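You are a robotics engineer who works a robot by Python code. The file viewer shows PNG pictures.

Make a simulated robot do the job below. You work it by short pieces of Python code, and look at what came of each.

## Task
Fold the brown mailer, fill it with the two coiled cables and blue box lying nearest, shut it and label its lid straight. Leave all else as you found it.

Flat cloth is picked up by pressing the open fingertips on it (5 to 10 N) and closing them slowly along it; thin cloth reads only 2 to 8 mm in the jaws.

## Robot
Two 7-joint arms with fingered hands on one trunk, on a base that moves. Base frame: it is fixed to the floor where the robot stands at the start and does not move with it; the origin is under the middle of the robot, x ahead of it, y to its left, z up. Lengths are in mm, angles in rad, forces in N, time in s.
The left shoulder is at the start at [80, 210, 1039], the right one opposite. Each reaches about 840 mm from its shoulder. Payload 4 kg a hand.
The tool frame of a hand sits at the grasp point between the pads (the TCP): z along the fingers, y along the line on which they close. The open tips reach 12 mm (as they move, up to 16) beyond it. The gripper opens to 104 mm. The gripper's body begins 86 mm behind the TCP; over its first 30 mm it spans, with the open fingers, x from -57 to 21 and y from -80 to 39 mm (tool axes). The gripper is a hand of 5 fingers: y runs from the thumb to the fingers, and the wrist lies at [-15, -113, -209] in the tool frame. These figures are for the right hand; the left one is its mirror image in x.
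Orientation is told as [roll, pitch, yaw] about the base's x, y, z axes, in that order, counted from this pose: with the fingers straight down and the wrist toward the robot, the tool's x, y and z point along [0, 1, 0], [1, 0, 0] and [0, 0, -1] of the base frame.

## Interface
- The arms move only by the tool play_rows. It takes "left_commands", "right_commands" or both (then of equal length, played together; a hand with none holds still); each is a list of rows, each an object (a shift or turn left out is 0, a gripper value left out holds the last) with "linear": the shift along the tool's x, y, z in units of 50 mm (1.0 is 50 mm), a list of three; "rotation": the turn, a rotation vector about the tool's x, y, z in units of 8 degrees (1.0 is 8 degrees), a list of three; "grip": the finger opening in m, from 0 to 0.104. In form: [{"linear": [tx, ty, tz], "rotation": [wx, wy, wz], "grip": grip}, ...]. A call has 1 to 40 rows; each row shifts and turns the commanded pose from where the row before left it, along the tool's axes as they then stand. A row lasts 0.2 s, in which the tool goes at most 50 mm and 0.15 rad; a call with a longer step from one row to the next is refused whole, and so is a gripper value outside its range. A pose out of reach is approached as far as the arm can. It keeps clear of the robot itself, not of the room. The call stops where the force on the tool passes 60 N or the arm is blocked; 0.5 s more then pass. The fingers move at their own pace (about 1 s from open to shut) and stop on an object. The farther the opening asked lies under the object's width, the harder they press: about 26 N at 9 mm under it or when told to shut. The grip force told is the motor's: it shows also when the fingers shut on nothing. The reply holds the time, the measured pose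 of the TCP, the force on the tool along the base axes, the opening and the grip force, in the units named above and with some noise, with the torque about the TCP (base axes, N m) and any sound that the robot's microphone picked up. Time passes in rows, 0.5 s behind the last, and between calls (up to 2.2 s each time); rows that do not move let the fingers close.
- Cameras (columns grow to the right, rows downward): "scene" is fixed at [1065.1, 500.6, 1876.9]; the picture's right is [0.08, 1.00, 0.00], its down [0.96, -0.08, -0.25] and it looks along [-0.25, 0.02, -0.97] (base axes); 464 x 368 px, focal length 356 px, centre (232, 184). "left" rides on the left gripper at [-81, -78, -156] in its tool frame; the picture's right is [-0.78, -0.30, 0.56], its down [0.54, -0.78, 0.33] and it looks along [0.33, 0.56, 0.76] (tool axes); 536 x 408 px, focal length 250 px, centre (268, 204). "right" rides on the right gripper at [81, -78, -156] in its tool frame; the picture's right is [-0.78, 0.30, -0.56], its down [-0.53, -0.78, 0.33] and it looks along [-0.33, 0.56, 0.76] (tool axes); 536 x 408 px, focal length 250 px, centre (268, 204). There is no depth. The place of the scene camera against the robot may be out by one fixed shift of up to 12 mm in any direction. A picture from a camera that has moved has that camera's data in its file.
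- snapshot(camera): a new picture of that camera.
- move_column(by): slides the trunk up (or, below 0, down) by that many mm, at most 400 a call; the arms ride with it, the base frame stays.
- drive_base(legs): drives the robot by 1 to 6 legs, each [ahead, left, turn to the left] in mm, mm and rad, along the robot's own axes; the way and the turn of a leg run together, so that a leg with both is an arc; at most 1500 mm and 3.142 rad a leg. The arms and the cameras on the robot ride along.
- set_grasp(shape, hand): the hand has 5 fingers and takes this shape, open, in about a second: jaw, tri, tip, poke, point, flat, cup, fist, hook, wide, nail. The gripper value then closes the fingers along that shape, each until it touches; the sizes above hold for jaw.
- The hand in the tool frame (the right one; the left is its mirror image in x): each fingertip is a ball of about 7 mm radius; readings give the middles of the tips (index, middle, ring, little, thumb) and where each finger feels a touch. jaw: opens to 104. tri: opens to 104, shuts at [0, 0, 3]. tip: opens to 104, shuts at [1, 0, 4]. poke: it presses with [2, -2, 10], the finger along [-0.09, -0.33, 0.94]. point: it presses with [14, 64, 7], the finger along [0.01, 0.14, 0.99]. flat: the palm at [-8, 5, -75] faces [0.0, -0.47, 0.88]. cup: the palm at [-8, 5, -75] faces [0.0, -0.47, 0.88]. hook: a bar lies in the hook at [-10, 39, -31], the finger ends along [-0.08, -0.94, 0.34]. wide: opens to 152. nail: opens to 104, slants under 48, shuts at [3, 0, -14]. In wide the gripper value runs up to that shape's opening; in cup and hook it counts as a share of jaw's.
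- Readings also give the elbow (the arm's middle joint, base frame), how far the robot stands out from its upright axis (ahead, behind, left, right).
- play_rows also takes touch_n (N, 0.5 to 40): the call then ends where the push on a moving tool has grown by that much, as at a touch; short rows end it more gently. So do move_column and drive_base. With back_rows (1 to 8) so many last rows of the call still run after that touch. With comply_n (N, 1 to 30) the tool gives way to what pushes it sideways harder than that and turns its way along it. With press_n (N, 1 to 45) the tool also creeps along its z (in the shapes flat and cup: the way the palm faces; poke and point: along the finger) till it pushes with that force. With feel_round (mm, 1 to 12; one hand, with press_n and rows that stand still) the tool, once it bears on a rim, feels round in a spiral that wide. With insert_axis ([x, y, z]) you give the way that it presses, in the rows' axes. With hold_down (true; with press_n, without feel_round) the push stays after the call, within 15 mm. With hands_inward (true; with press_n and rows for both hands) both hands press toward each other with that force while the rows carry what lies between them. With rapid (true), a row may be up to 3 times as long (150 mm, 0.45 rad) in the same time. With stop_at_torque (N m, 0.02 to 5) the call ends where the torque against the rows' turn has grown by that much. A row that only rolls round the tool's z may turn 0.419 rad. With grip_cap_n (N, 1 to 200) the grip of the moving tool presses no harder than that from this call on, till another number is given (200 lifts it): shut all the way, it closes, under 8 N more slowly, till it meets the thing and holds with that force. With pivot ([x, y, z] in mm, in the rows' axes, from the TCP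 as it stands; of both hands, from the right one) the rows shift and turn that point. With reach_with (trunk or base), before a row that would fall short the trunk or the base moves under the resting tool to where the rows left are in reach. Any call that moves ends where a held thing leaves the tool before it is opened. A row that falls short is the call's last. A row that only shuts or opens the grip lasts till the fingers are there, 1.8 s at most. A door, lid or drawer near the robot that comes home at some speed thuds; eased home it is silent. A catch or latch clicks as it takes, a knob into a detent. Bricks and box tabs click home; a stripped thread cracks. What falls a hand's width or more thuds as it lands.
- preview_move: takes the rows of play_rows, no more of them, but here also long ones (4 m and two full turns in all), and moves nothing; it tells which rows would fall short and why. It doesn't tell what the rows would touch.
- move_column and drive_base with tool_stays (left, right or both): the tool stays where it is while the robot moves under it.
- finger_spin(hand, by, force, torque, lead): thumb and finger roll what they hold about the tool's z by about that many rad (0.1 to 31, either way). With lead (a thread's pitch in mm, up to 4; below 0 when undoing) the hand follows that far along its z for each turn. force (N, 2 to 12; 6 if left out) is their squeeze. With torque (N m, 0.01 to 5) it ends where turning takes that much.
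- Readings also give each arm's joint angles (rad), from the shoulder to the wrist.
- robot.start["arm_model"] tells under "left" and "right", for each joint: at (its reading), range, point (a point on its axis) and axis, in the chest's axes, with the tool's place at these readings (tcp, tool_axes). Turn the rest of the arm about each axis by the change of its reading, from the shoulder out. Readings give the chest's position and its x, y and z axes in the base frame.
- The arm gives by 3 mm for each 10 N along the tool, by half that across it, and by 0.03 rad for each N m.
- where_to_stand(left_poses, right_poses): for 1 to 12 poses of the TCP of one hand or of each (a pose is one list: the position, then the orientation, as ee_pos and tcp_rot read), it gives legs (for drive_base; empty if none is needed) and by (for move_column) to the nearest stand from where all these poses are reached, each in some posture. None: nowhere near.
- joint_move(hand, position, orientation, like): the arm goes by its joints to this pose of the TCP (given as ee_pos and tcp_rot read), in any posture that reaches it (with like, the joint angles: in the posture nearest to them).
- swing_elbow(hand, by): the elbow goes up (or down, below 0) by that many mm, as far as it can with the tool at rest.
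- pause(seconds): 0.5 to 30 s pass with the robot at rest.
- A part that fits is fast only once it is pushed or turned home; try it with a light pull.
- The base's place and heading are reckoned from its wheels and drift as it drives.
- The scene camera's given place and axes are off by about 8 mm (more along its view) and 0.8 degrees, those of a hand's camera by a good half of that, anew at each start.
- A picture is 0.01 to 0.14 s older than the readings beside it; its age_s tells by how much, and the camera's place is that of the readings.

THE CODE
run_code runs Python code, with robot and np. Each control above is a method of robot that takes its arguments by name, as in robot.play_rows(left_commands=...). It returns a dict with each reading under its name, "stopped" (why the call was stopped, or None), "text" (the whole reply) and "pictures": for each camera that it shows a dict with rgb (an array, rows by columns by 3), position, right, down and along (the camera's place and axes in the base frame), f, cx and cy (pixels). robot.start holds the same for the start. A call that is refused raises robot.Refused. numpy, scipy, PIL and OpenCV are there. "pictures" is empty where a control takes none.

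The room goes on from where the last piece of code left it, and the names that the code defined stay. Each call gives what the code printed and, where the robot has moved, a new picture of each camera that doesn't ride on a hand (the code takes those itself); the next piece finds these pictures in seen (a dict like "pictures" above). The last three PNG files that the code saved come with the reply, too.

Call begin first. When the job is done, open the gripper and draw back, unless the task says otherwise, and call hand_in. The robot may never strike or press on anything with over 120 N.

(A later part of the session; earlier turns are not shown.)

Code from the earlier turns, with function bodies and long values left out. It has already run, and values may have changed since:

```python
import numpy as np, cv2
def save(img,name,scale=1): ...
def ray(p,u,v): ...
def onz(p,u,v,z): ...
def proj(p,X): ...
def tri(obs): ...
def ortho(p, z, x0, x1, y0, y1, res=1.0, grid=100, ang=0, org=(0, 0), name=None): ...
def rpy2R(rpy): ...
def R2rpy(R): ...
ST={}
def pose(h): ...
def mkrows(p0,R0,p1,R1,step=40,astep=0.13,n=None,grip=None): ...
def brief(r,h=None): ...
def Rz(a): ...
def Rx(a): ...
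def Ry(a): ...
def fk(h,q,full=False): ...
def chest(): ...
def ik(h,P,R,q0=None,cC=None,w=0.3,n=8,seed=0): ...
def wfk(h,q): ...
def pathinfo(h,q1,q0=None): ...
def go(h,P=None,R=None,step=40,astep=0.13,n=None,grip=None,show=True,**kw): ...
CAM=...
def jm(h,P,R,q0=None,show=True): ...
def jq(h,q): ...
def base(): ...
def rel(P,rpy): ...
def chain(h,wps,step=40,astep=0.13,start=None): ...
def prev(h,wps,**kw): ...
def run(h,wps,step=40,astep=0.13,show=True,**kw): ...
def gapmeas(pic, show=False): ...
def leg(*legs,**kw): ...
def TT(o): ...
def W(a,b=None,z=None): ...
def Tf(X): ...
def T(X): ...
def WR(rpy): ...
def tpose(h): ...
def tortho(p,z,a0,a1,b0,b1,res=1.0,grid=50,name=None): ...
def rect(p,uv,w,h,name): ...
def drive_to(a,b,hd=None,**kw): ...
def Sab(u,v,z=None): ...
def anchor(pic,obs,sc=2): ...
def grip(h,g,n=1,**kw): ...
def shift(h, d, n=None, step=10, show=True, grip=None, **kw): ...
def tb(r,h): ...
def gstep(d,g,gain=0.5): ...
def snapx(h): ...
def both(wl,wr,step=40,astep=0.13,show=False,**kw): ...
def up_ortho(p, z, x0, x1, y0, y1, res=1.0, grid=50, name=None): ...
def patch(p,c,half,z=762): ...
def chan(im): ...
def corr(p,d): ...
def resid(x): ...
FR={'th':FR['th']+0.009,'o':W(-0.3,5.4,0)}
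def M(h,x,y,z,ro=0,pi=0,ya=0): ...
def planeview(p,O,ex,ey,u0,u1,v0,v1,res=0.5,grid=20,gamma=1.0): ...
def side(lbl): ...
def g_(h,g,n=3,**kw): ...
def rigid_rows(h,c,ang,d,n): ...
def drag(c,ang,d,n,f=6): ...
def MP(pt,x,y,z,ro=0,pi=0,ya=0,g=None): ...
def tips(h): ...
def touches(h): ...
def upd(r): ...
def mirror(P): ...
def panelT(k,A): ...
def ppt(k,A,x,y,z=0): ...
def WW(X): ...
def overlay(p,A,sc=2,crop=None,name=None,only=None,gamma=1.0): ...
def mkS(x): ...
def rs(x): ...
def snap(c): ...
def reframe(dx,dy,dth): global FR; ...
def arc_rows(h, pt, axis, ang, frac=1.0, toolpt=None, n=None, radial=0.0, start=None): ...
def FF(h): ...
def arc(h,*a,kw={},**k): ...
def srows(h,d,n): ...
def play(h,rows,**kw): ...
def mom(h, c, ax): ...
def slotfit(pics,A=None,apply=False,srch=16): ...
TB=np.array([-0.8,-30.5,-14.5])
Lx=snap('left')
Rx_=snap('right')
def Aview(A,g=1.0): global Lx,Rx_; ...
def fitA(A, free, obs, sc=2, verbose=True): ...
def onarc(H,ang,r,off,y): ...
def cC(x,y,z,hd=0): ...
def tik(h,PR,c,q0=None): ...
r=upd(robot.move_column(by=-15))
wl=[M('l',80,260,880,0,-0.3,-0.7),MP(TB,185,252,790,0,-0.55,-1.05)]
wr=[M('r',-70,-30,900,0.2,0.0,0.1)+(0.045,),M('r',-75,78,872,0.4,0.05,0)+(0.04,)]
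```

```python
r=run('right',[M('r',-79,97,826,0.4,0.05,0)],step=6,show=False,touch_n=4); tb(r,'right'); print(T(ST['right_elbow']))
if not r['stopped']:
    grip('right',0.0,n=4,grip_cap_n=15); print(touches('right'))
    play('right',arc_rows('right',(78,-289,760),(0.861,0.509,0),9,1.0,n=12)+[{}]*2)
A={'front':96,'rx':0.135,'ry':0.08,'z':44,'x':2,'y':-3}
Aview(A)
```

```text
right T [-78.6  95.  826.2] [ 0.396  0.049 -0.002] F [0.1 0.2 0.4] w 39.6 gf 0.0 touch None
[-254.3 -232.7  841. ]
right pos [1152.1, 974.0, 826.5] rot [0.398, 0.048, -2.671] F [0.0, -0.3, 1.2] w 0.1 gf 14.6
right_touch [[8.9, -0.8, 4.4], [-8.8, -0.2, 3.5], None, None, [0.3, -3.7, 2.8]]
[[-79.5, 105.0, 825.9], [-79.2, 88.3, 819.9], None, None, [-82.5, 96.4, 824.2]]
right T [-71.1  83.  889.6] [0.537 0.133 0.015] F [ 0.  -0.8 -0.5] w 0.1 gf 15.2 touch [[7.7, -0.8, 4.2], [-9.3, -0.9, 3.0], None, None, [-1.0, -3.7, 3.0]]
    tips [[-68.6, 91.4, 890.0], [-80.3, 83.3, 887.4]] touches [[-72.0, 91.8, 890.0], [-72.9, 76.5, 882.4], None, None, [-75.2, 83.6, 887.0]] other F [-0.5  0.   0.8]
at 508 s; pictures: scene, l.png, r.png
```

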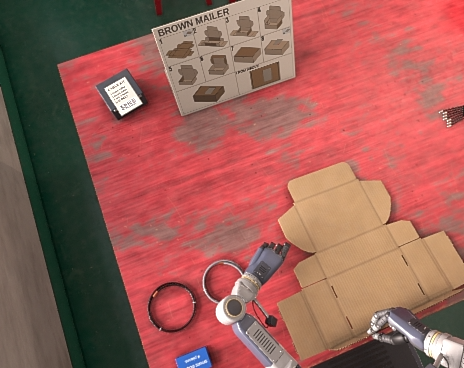

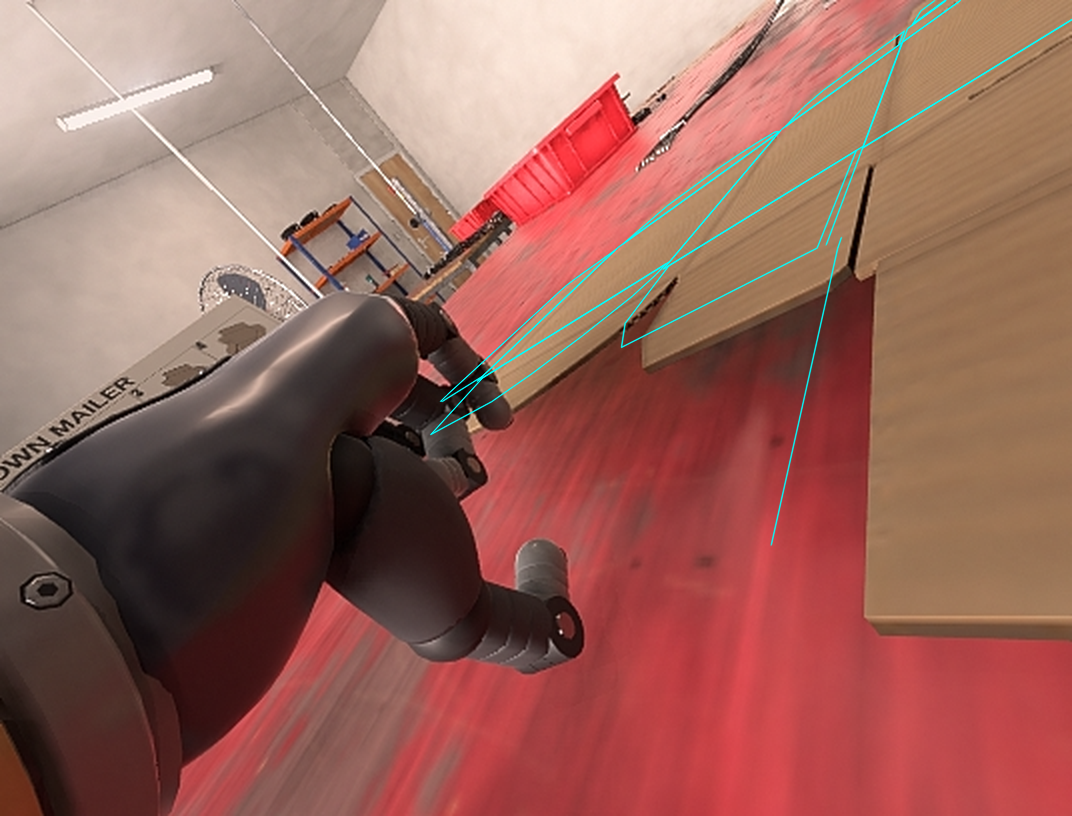

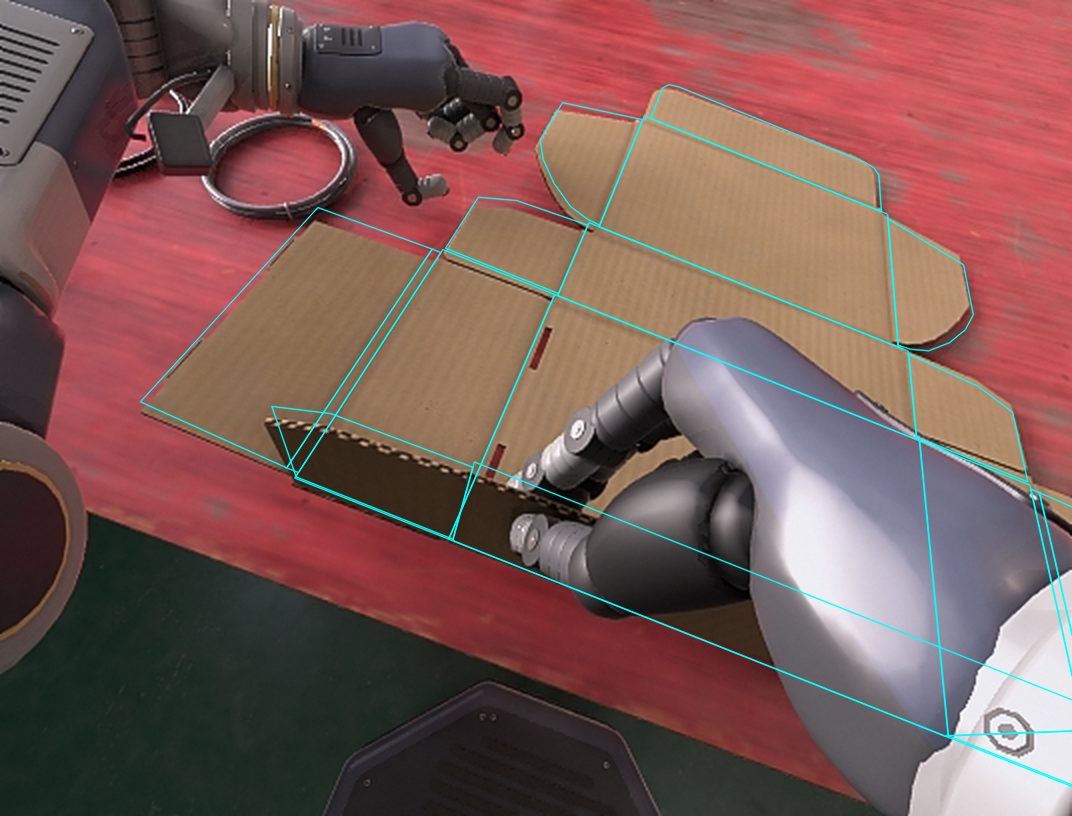

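```python
A=fitA(A,['x','y','z','th','rx','ry','back'],[(Rx_,'dustL',(296,188),(556,110)),(Rx_,'back',(164,120),(592,230)),(Rx_,'earBL',(144,205),(478,206)),(Rx_,'innL',(78.5,289),(317,221)),(Rx_,'dustR',(296,-188),(963,263)),(Rx_,'base',(44.6,121.5),(541,348)),
 (Lx,'earBL',(144,205),(643,368)),(Lx,'back',(164,120),(676,279)),(Lx,'earBL',(87,205),(845,267)),(Lx,'innL',(78.5,289),(865,617))])
for k,q in [('dustL',(234,188)),('dustL',(296,188)),('dustL',(240,170)),('dustL',(212,178)),('earBL',(144,205)),('innL',(78.5,289)),('base',(85,0))]: print(k,q,np.round(ppt(k,A,*q),1))
print(tips('left'))
```

```text
{'x': 1.9, 'y': -3.4, 'z': 43.9, 'th': 0.015, 'rx': 0.108, 'ry': 0.089, 'back': -0.2} res [-0.4  1.6 -0.1  0.7 -2.   0.9 -0.3  0.8 -1.  -1.4  0.8  0.8 -0.6 -0.7
 -0.3 -2.2  0.9  1.1 -0.6 -0.2]
dustL (234, 188) [232.9 188.3 804.9]
dustL (296, 188) [294.7 189.5 799.2]
dustL (240, 170) [239.1 170.5 802.4]
dustL (212, 178) [211.1 177.9 805.8]
earBL (144, 205) [143.2 203.3 814.9]
innL (78.5, 289) [ 77.1 285.5 829.9]
base (85, 0) [ 86.6  -1.7 798.4]
[[209.78203157 207.30687168 820.7706021 ]
 [195.2371263  253.34586522 830.56635652]
 [205.33288162 267.69254132 835.41389296]
 [212.92876868 275.54186039 841.89391533]
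 [183.32812926 252.67434839 788.57272778]]
at 508 s; pictures: none, as the robot has not moved
```

```python
wl=[MP(TB,241,169,788,0,-0.55,-1.05)]
if prev('left',wl):
    r=run('left',wl,step=6,show=False,touch_n=3); tb(r,'left'); print(np.round(tips('left')[[0,4]],1),touches('left'),ST['left_joint angles'])
Aview(A)
```

```text
3 every row is in reach
left T [259.3 139.7 789.9] [ 1.000e-03 -5.500e-01 -1.051e+00] F [ 0.3 -1.   0.6] w 44.8 gf 0.0 touch None
[[267.7 122.6 818.1]
 [241.3 168.  785.9]] None [0.253, 0.808, -0.086, 0.689, 1.264, -1.25, -1.527]
at 513 s; pictures: scene, l.png, r.png
```

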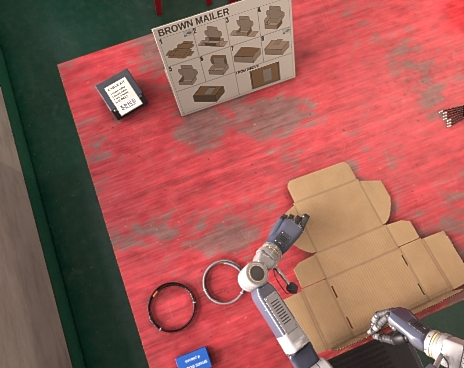

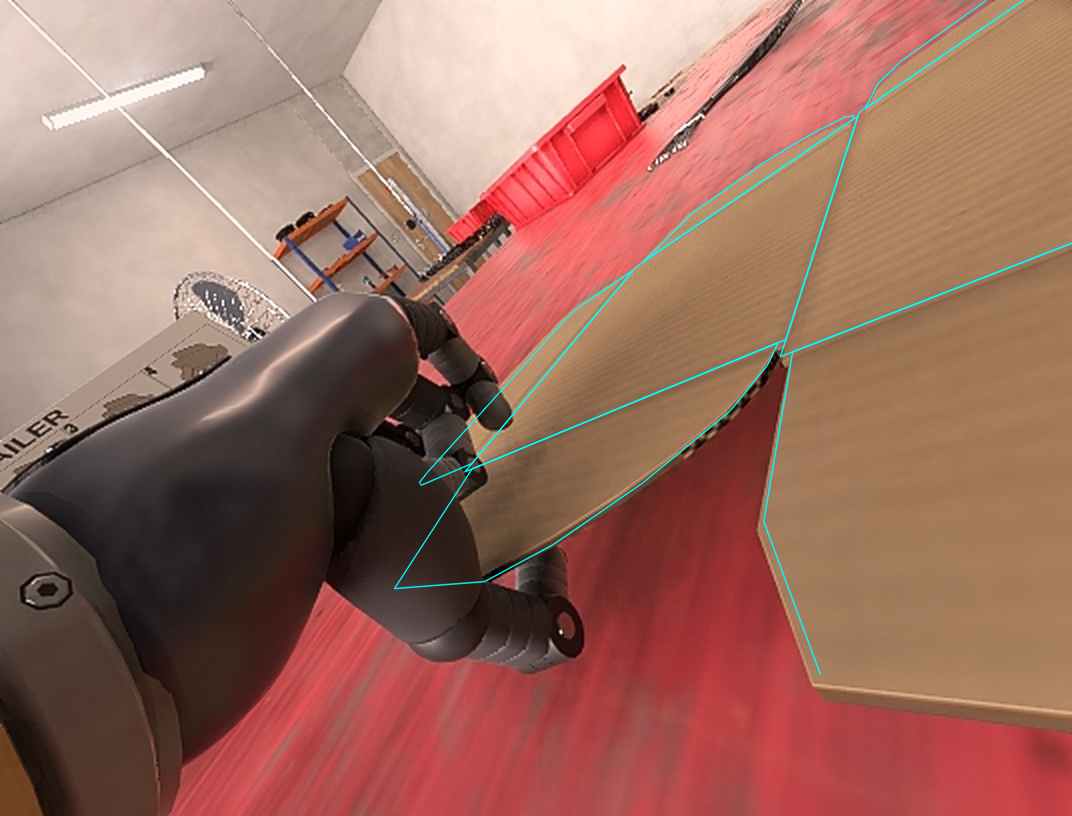

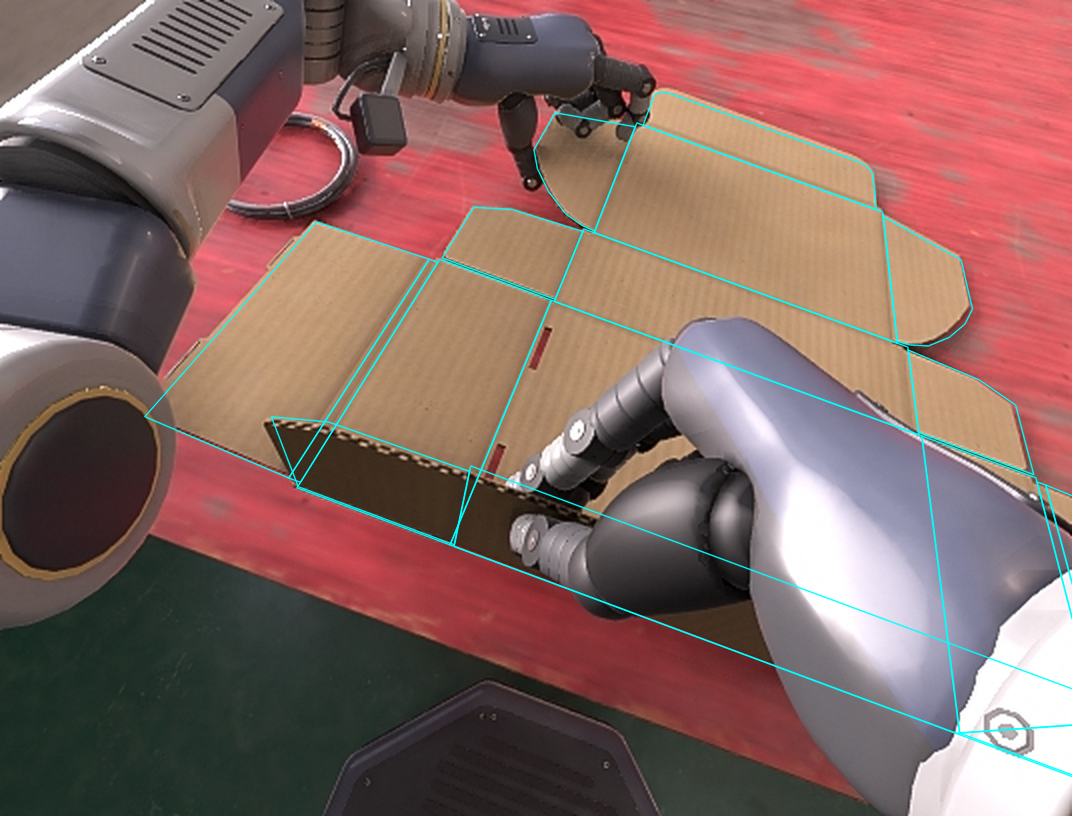

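```python
r=run('right',[M('r',-84,97,828,0.4,-0.03,0)],step=6,show=False,touch_n=5); tb(r,'right'); tb(r,'left')
grip('right',0.04,n=3)
shift('right',[0,0,40],step=10)
A={'front':95,'ry':-0.09,'z':8}
Aview(A); print(touches('left'))
```

```text
right T [-84.   95.9 828.7] [ 0.396 -0.034 -0.002] F [-0.3 -0.6 -0.9] w 0.1 gf 14.7 touch [[8.8, -1.0, 4.0], [-8.7, -1.4, 3.5], None, None, [0.3, -3.8, 3.1]]
left T [259.2 139.8 789.6] [ 1.000e-03 -5.500e-01 -1.051e+00] F [-0.   0.4 -0.4] w 45.3 gf 0.0 touch [None, None, None, None, [-2.3, -26.3, -21.0]]
right pos [1157.3, 975.8, 829.0] rot [0.396, -0.033, -2.671] F [-0.1, 0.2, -1.0] w 41.4 gf 0.0
left_touch [None, None, None, None, [-1.8, -27.4, -20.0]]
right T [-84.6  97.2 868.4] [ 0.396 -0.033 -0.001] F [-0.2  0.3  0.2] w 41.4 gf 0.0 touch None
[None, None, None, None, [240.4, 168.8, 793.2]]
at 519 s; pictures: scene, l.png, r.png
```

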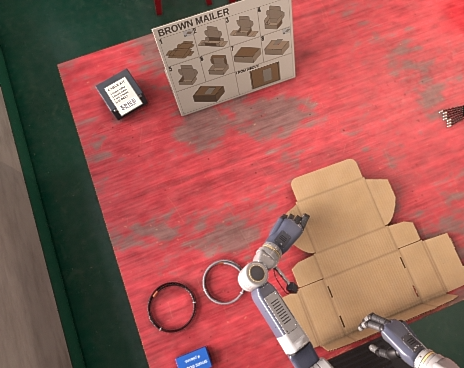

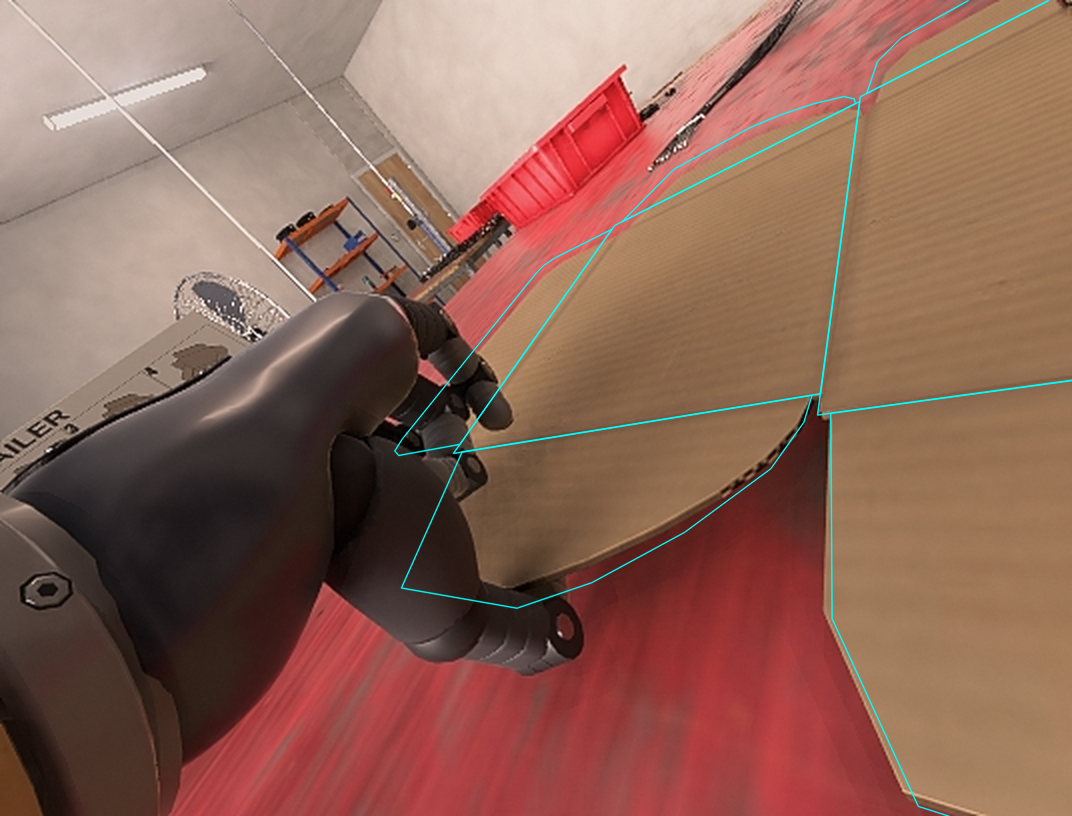

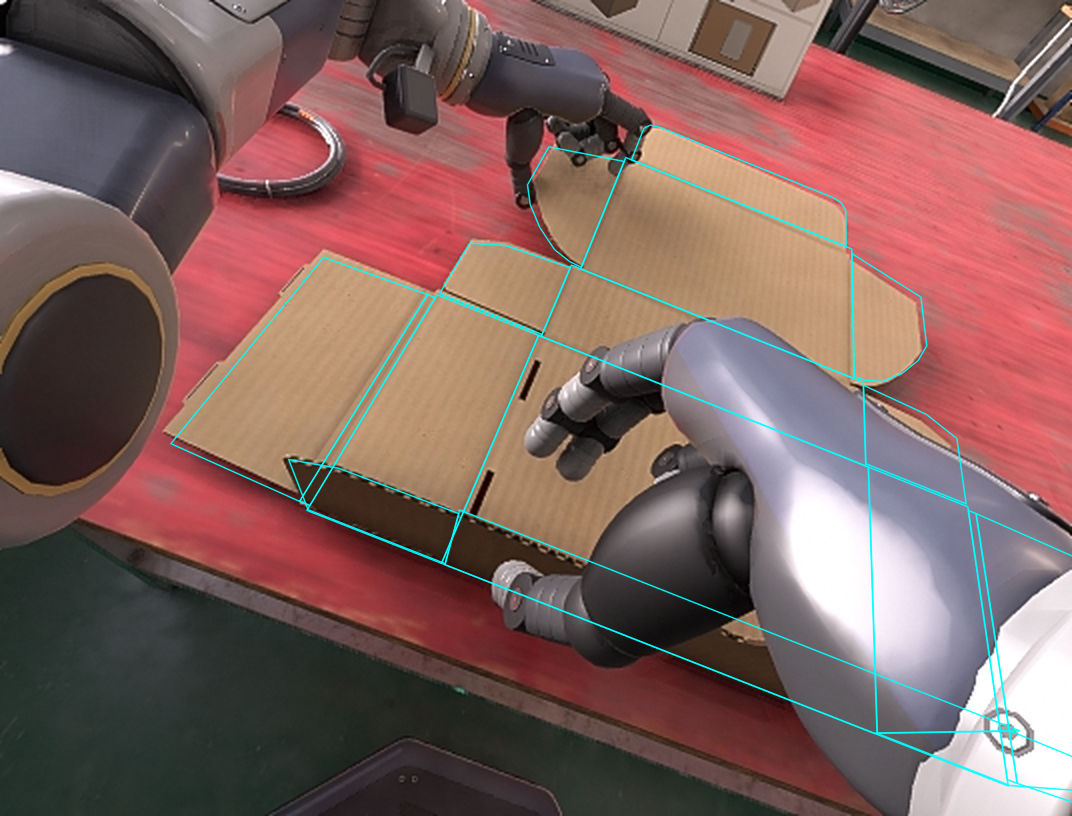

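```python
run('right',[M('r',-40,20,900,0.1,0,0.6)],show=False)
upd(robot.set_grasp(shape='fist',hand='right'))
wr=[M('r',15,0,800,0,0,1.05)]
if prev('right',wr): run('right',wr,show=False); print(T(ST['right_elbow']))
r=shift('right',[0,0,-49],step=4,touch_n=12); print(touches('right'),touches('left'),FF('left'))
play('right',[{}]*6,press_n=16,hold_down=True); print(touches('left'))
Aview({'front':95,'back':11})
```

```text
4 every row is in reach
[-211.3 -303.6  872.7]
right T [ 16.4   0.9 751.4] [-0.002  0.     1.048] F [ 0.7 -0.4  3. ] w 95.8 gf 0.1 touch [None, None, None, None, [15.4, 16.8, -13.4]]
[None, None, None, None, [11.4, 23.2, 764.8]] [None, None, None, None, [239.7, 168.8, 792.1]] [-0.5  0.5 -1.5]
right T [ 15.1   1.  749. ] [ 0.005 -0.02   1.049] F [-2.8 -3.6 17.5] w 95.8 gf 0.0 touch [None, None, None, None, [14.2, 17.8, -13.2]]
    tips [[7.1, -1.6, 806.9], [7.4, 26.2, 771.1]] touches [None, None, None, None, [11.6, 23.3, 762.6]] other F [ 1.4 -0.3 -0.8]
[None, None, None, None, [240.2, 167.7, 791.9]]
at 529 s; pictures: scene, l.png, r.png
```

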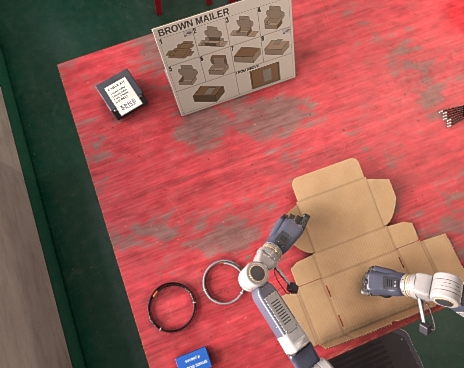

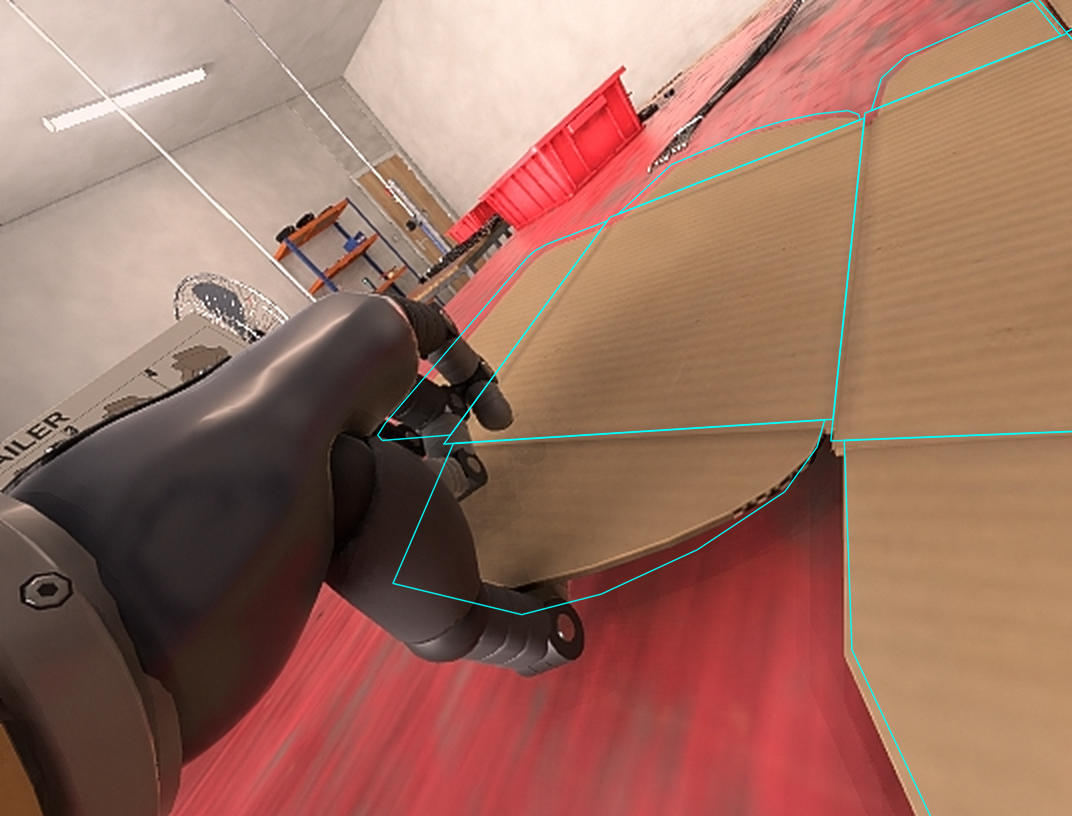

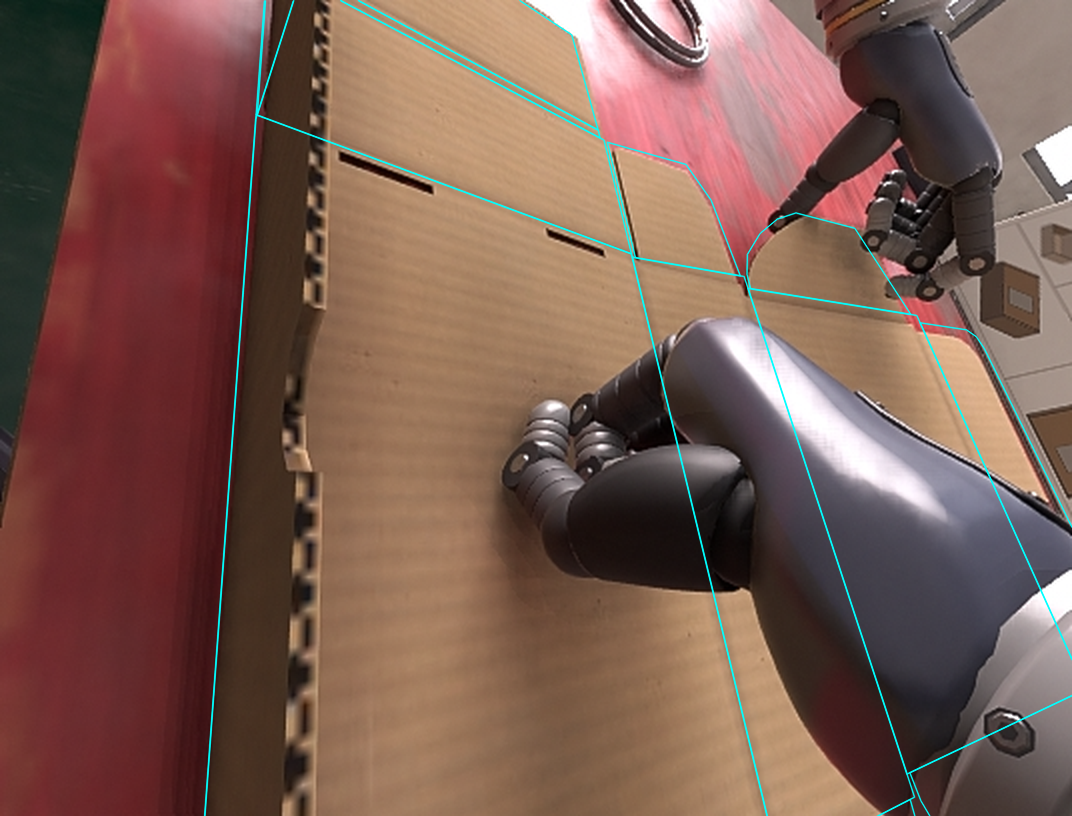

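```python
HB=(87,0,761)
def campos(h):
    p,R=pose(h); return T(p+R@CAM[h]['p'])
print(robot.preview_move(left_commands=arc_rows('left',HB,(0,-1,0),68,0.75,toolpt=TB))['text'].split('\n')[0])
for a in (20,20):
    r=upd(robot.play_rows(left_commands=arc_rows('left',HB,(0,-1,0),a,0.78,toolpt=TB,n=10)+[{}]*3))
    print(FF('left'),FF('right'),touches('left'),mom('left',HB,(0,-1,0)),r['stopped'],'elbow',T(r['left_elbow']),'cam',campos('left'),r['left_joint angles'])
    if touches('left') is None or np.linalg.norm(FF('left'))>8: break
Aview({'x':2,'front':95,'back':48})
```

```text
every row is in reach
[ 0.9 -0.8 -2.1] [ 0.3 -0.7 16.4] [None, None, None, None, [218.4, 168.1, 843.1]] ang 32.0 r 154.9 M 0.350 Frad -0.3 None elbow [-167.7  257.2  880.1] cam [ 74.7 228.4 896.5] [0.272, 0.634, -0.047, 1.058, 1.316, -1.26, -1.609]
[ 2.1  0.2 -0.2] [ 0.3 -0.3 15.8] [None, None, None, None, [184.8, 166.6, 884.7]] ang 51.7 r 157.7 M 0.279 Frad 1.1 None elbow [-212.7  244.8  858.2] cam [ 32.1 229.1 897.8] [0.286, 0.463, -0.005, 1.351, 1.41, -1.265, -1.761]
at 534 s; pictures: scene, l.png, r.png
```

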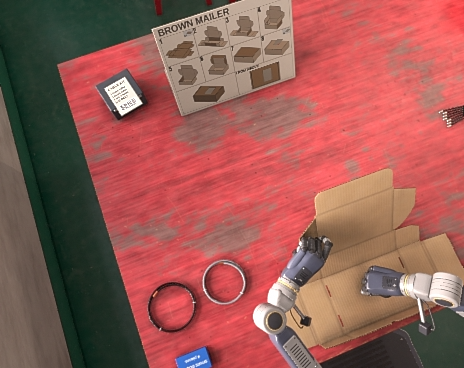

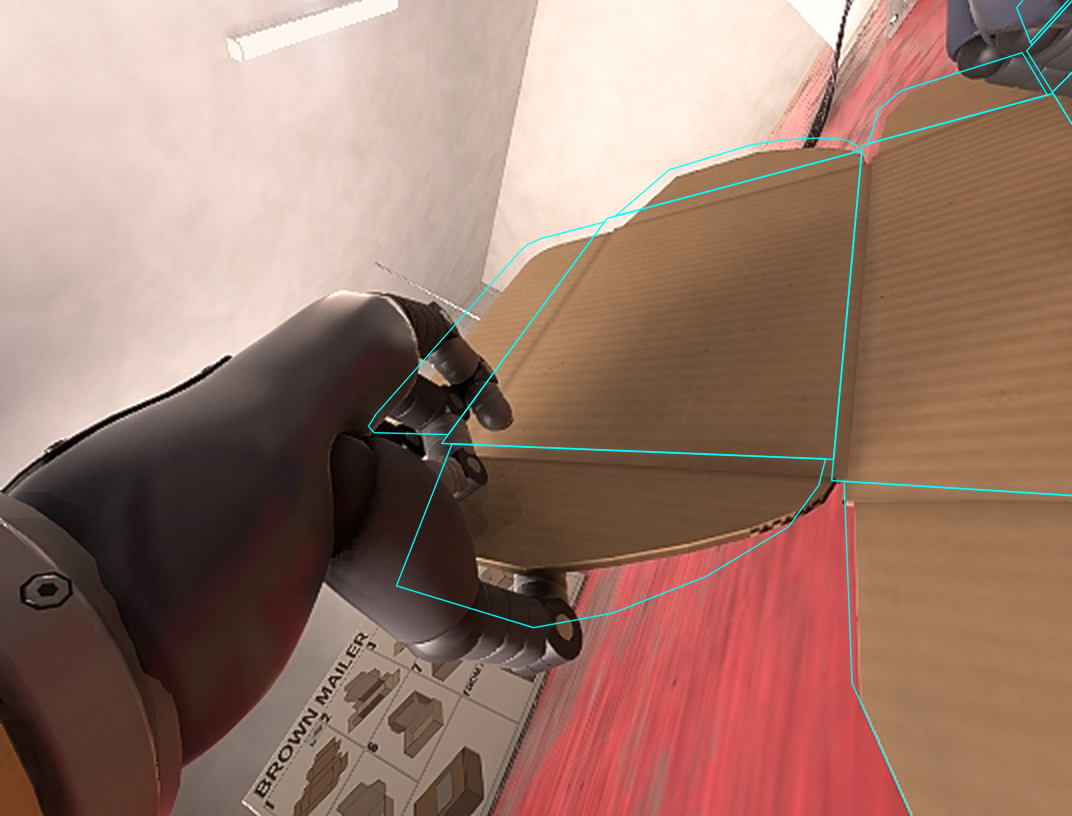

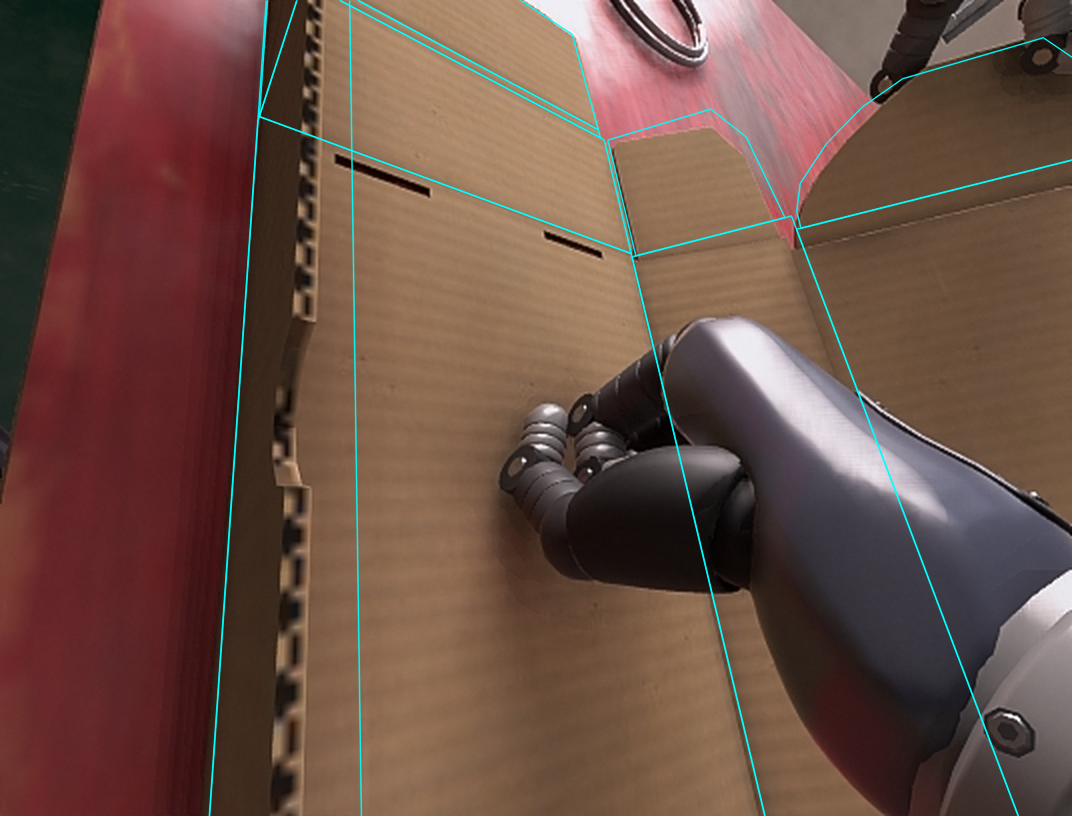

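```python
for a in (20,18):
    r=upd(robot.play_rows(left_commands=arc_rows('left',HB,(0,-1,0),a,0.72,toolpt=TB,n=10)+[{}]*3))
    print(FF('left'),FF('right'),touches('left'),mom('left',HB,(0,-1,0)),r['stopped'],'elbow',T(r['left_elbow']),'cam',campos('left'),r['left_joint angles'])
    if touches('left') is None or np.linalg.norm(FF('left'))>8: break
Aview({'x':1,'front':95,'back':80,'lid':6,'dustL':15})
```

```text
[ 2.4 -0.3 -1. ] [ 0.1 -0.3 15.1] [None, None, None, None, [135.2, 166.2, 909.5]] ang 72.0 r 156.1 M 0.405 Frad -0.2 None elbow [-262.7  233.2  842.5] cam [-16.9 228.3 884.5] [0.298, 0.278, 0.042, 1.574, 1.555, -1.286, -1.967]
[2.1 0.3 2.2] [ 0.9  0.6 14.2] [None, None, [83.8, 174.4, 959.4], None, [87.1, 165.2, 917.8]] ang 90.5 r 177.6 M 0.376 Frad 2.2 None elbow [-316.8  212.6  834. ] cam [-55.5 227.4 859.9] [0.311, 0.091, 0.082, 1.705, 1.719, -1.335, -2.246]
at 540 s; pictures: scene, l.png, r.png
```

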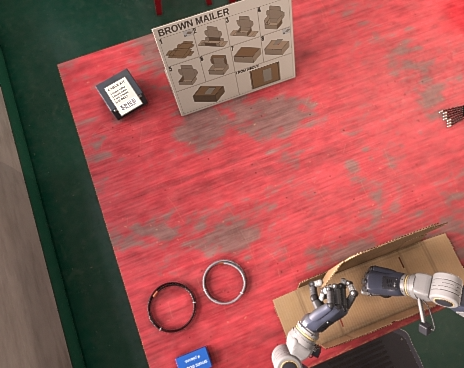

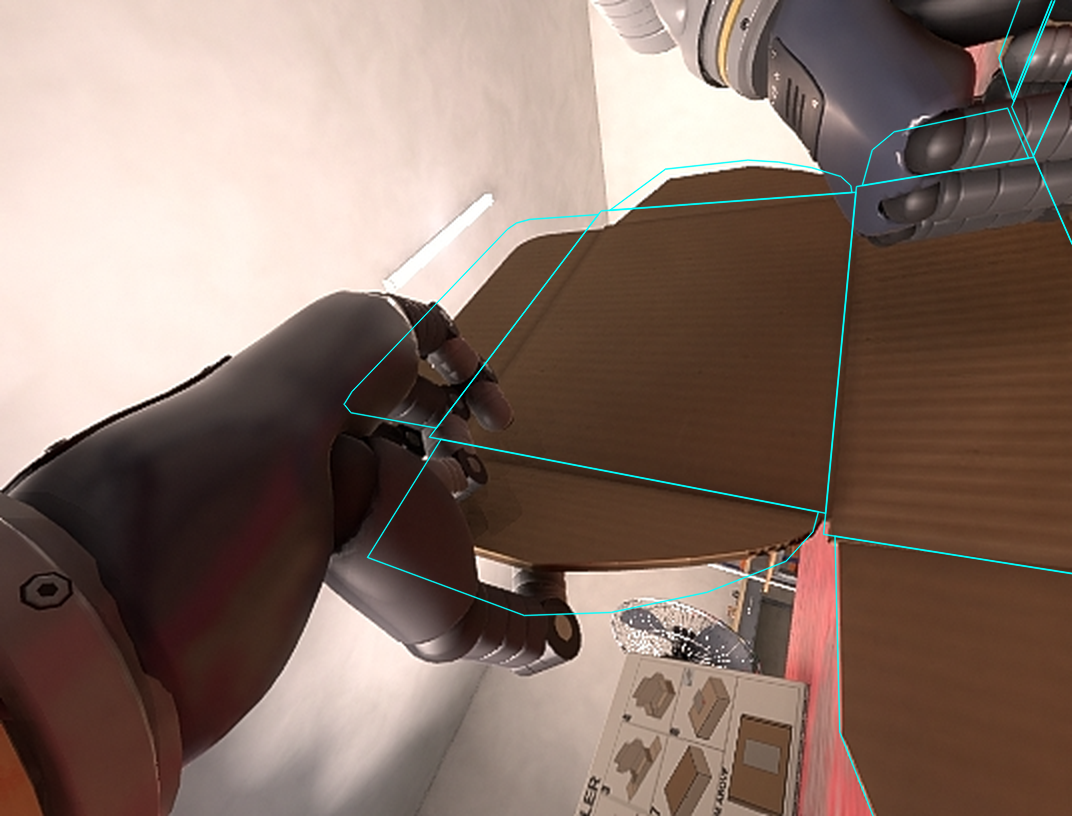

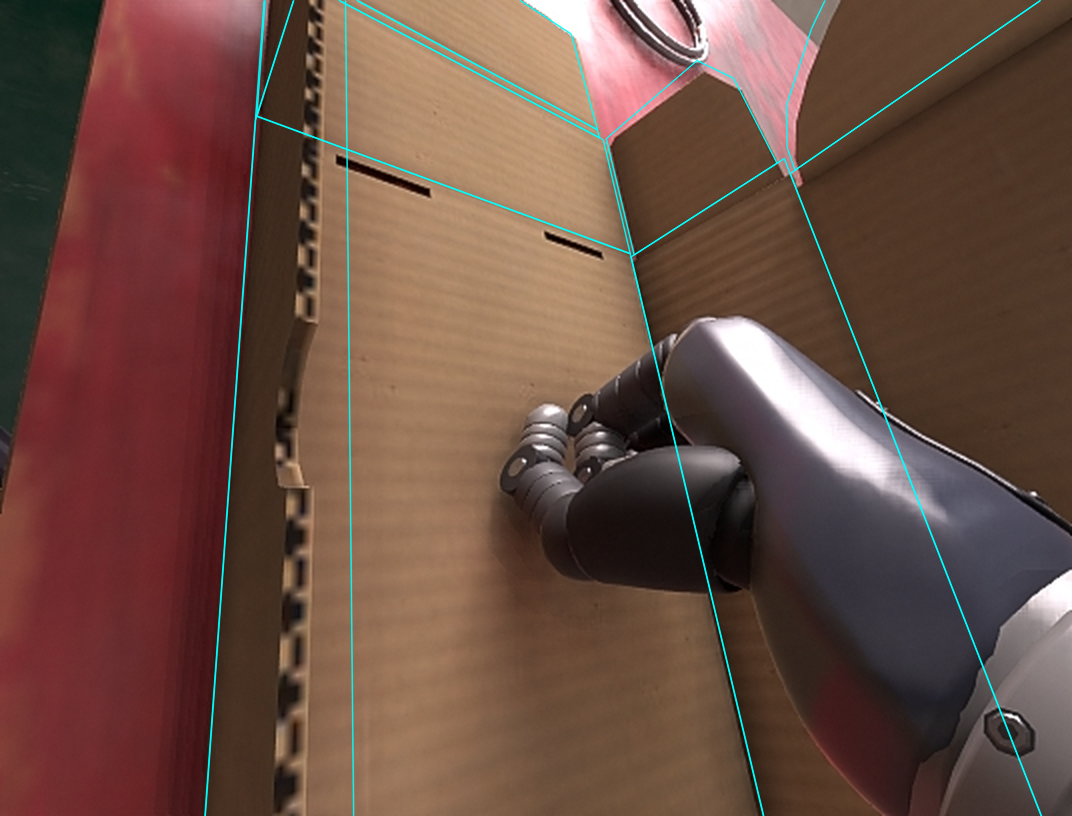

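```python
for a in (-25,-12,-8,-8,-8):
    r=upd(robot.play_rows(left_commands=arc_rows('left',HB,(0,-1,0),a,0.75,toolpt=TB)+[{}]*3))
    print(FF('left'),touches('left'),mom('left',HB,(0,-1,0)),r['stopped'],np.round(tips('left')[[0,4]]))
    if touches('left') is None or touches('left')[4] is None: break
Aview({'x':1,'front':95,'back':35,'lid':3,'dustL':15})
```

```text
[ 0.9  0.8 -0.4] [None, None, None, None, [151.5, 165.4, 904.8]] ang 65.8 r 157.6 M 0.155 Frad 0.0 None [[157. 122. 942.]
 [156. 169. 901.]]
[ 1.   0.2 -0.2] [None, None, None, None, [179.8, 165.2, 888.8]] ang 54.0 r 157.9 M 0.146 Frad 0.4 None [[191. 122. 924.]
 [185. 169. 884.]]
[-0.6  0.2 -0.2] None None None [[212. 124. 907.]
 [201. 170. 867.]]
at 546 s; pictures: scene, l.png, r.png
```

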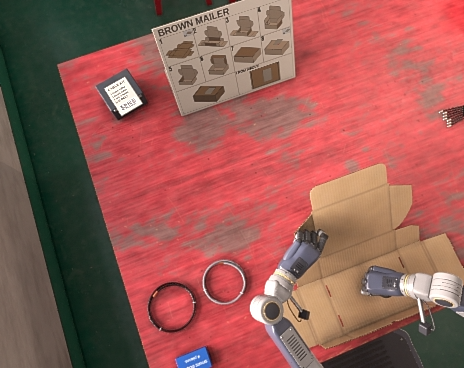

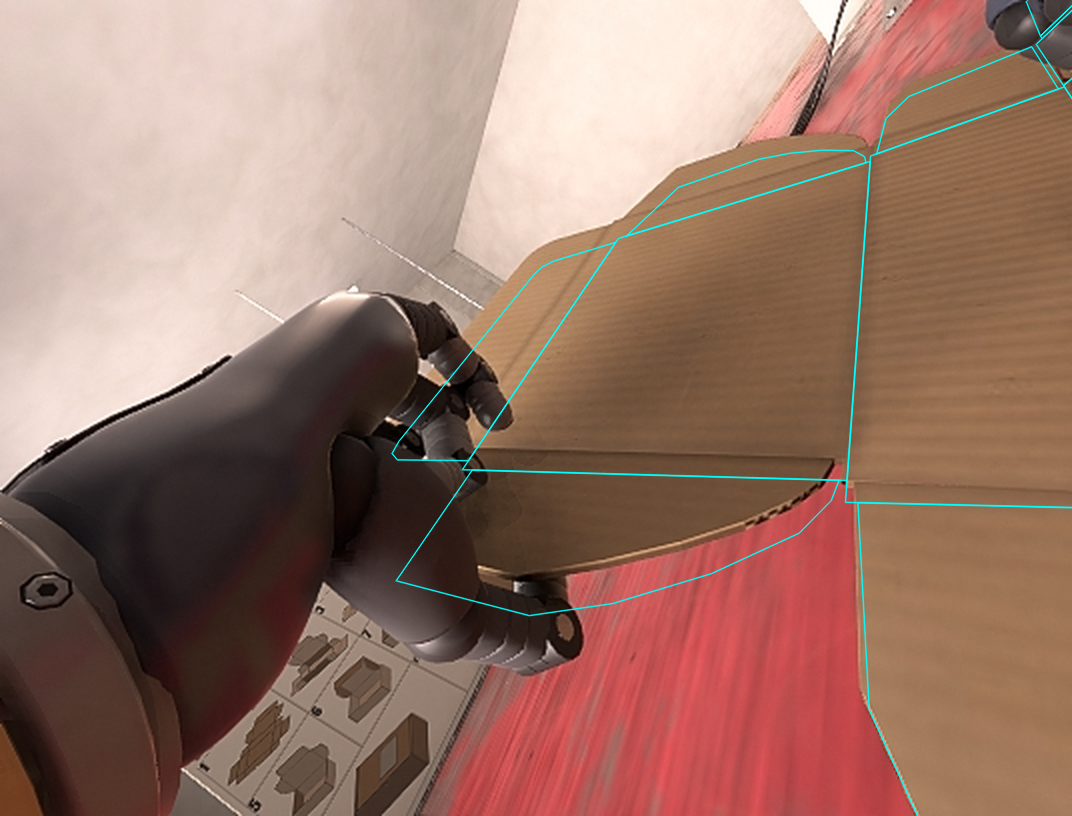

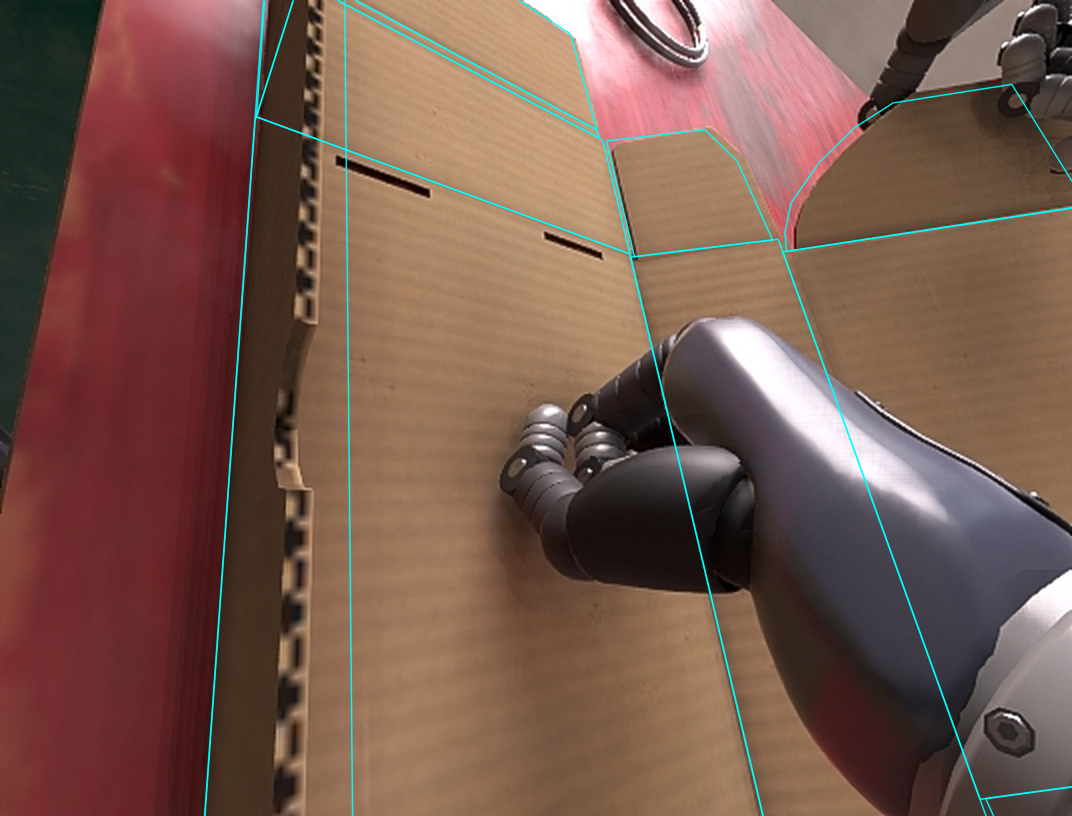

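```python
shift('left',[-15,70,-5],step=12,show=False)
wl=[M('l',60,260,1000,0,-0.3,-0.5)]
if prev('left',wl): run('left',wl,show=False)
shift('right',[0,0,110],step=25,show=False)
wr=[M('r',20,-262,860,0,0,1.3)]
if prev('right',wr): run('right',wr,show=False); print(T(ST['right_elbow']),ST['right_joint angles'])
A={'x':1,'front':95,'back':37,'lid':4,'dustL':22}
Aview(A); slotfit([Lx,Rx_],A)
```

```text
7 every row is in reach
7 every row is in reach
[-251.6 -393.3  907.2] [1.138, 0.754, -0.932, 1.682, 1.318, -1.808, -1.045]
slots n 4 x,y [1.4 0.9] th -0.0141 res 0.9
at 553 s; pictures: scene, l.png, r.png
```

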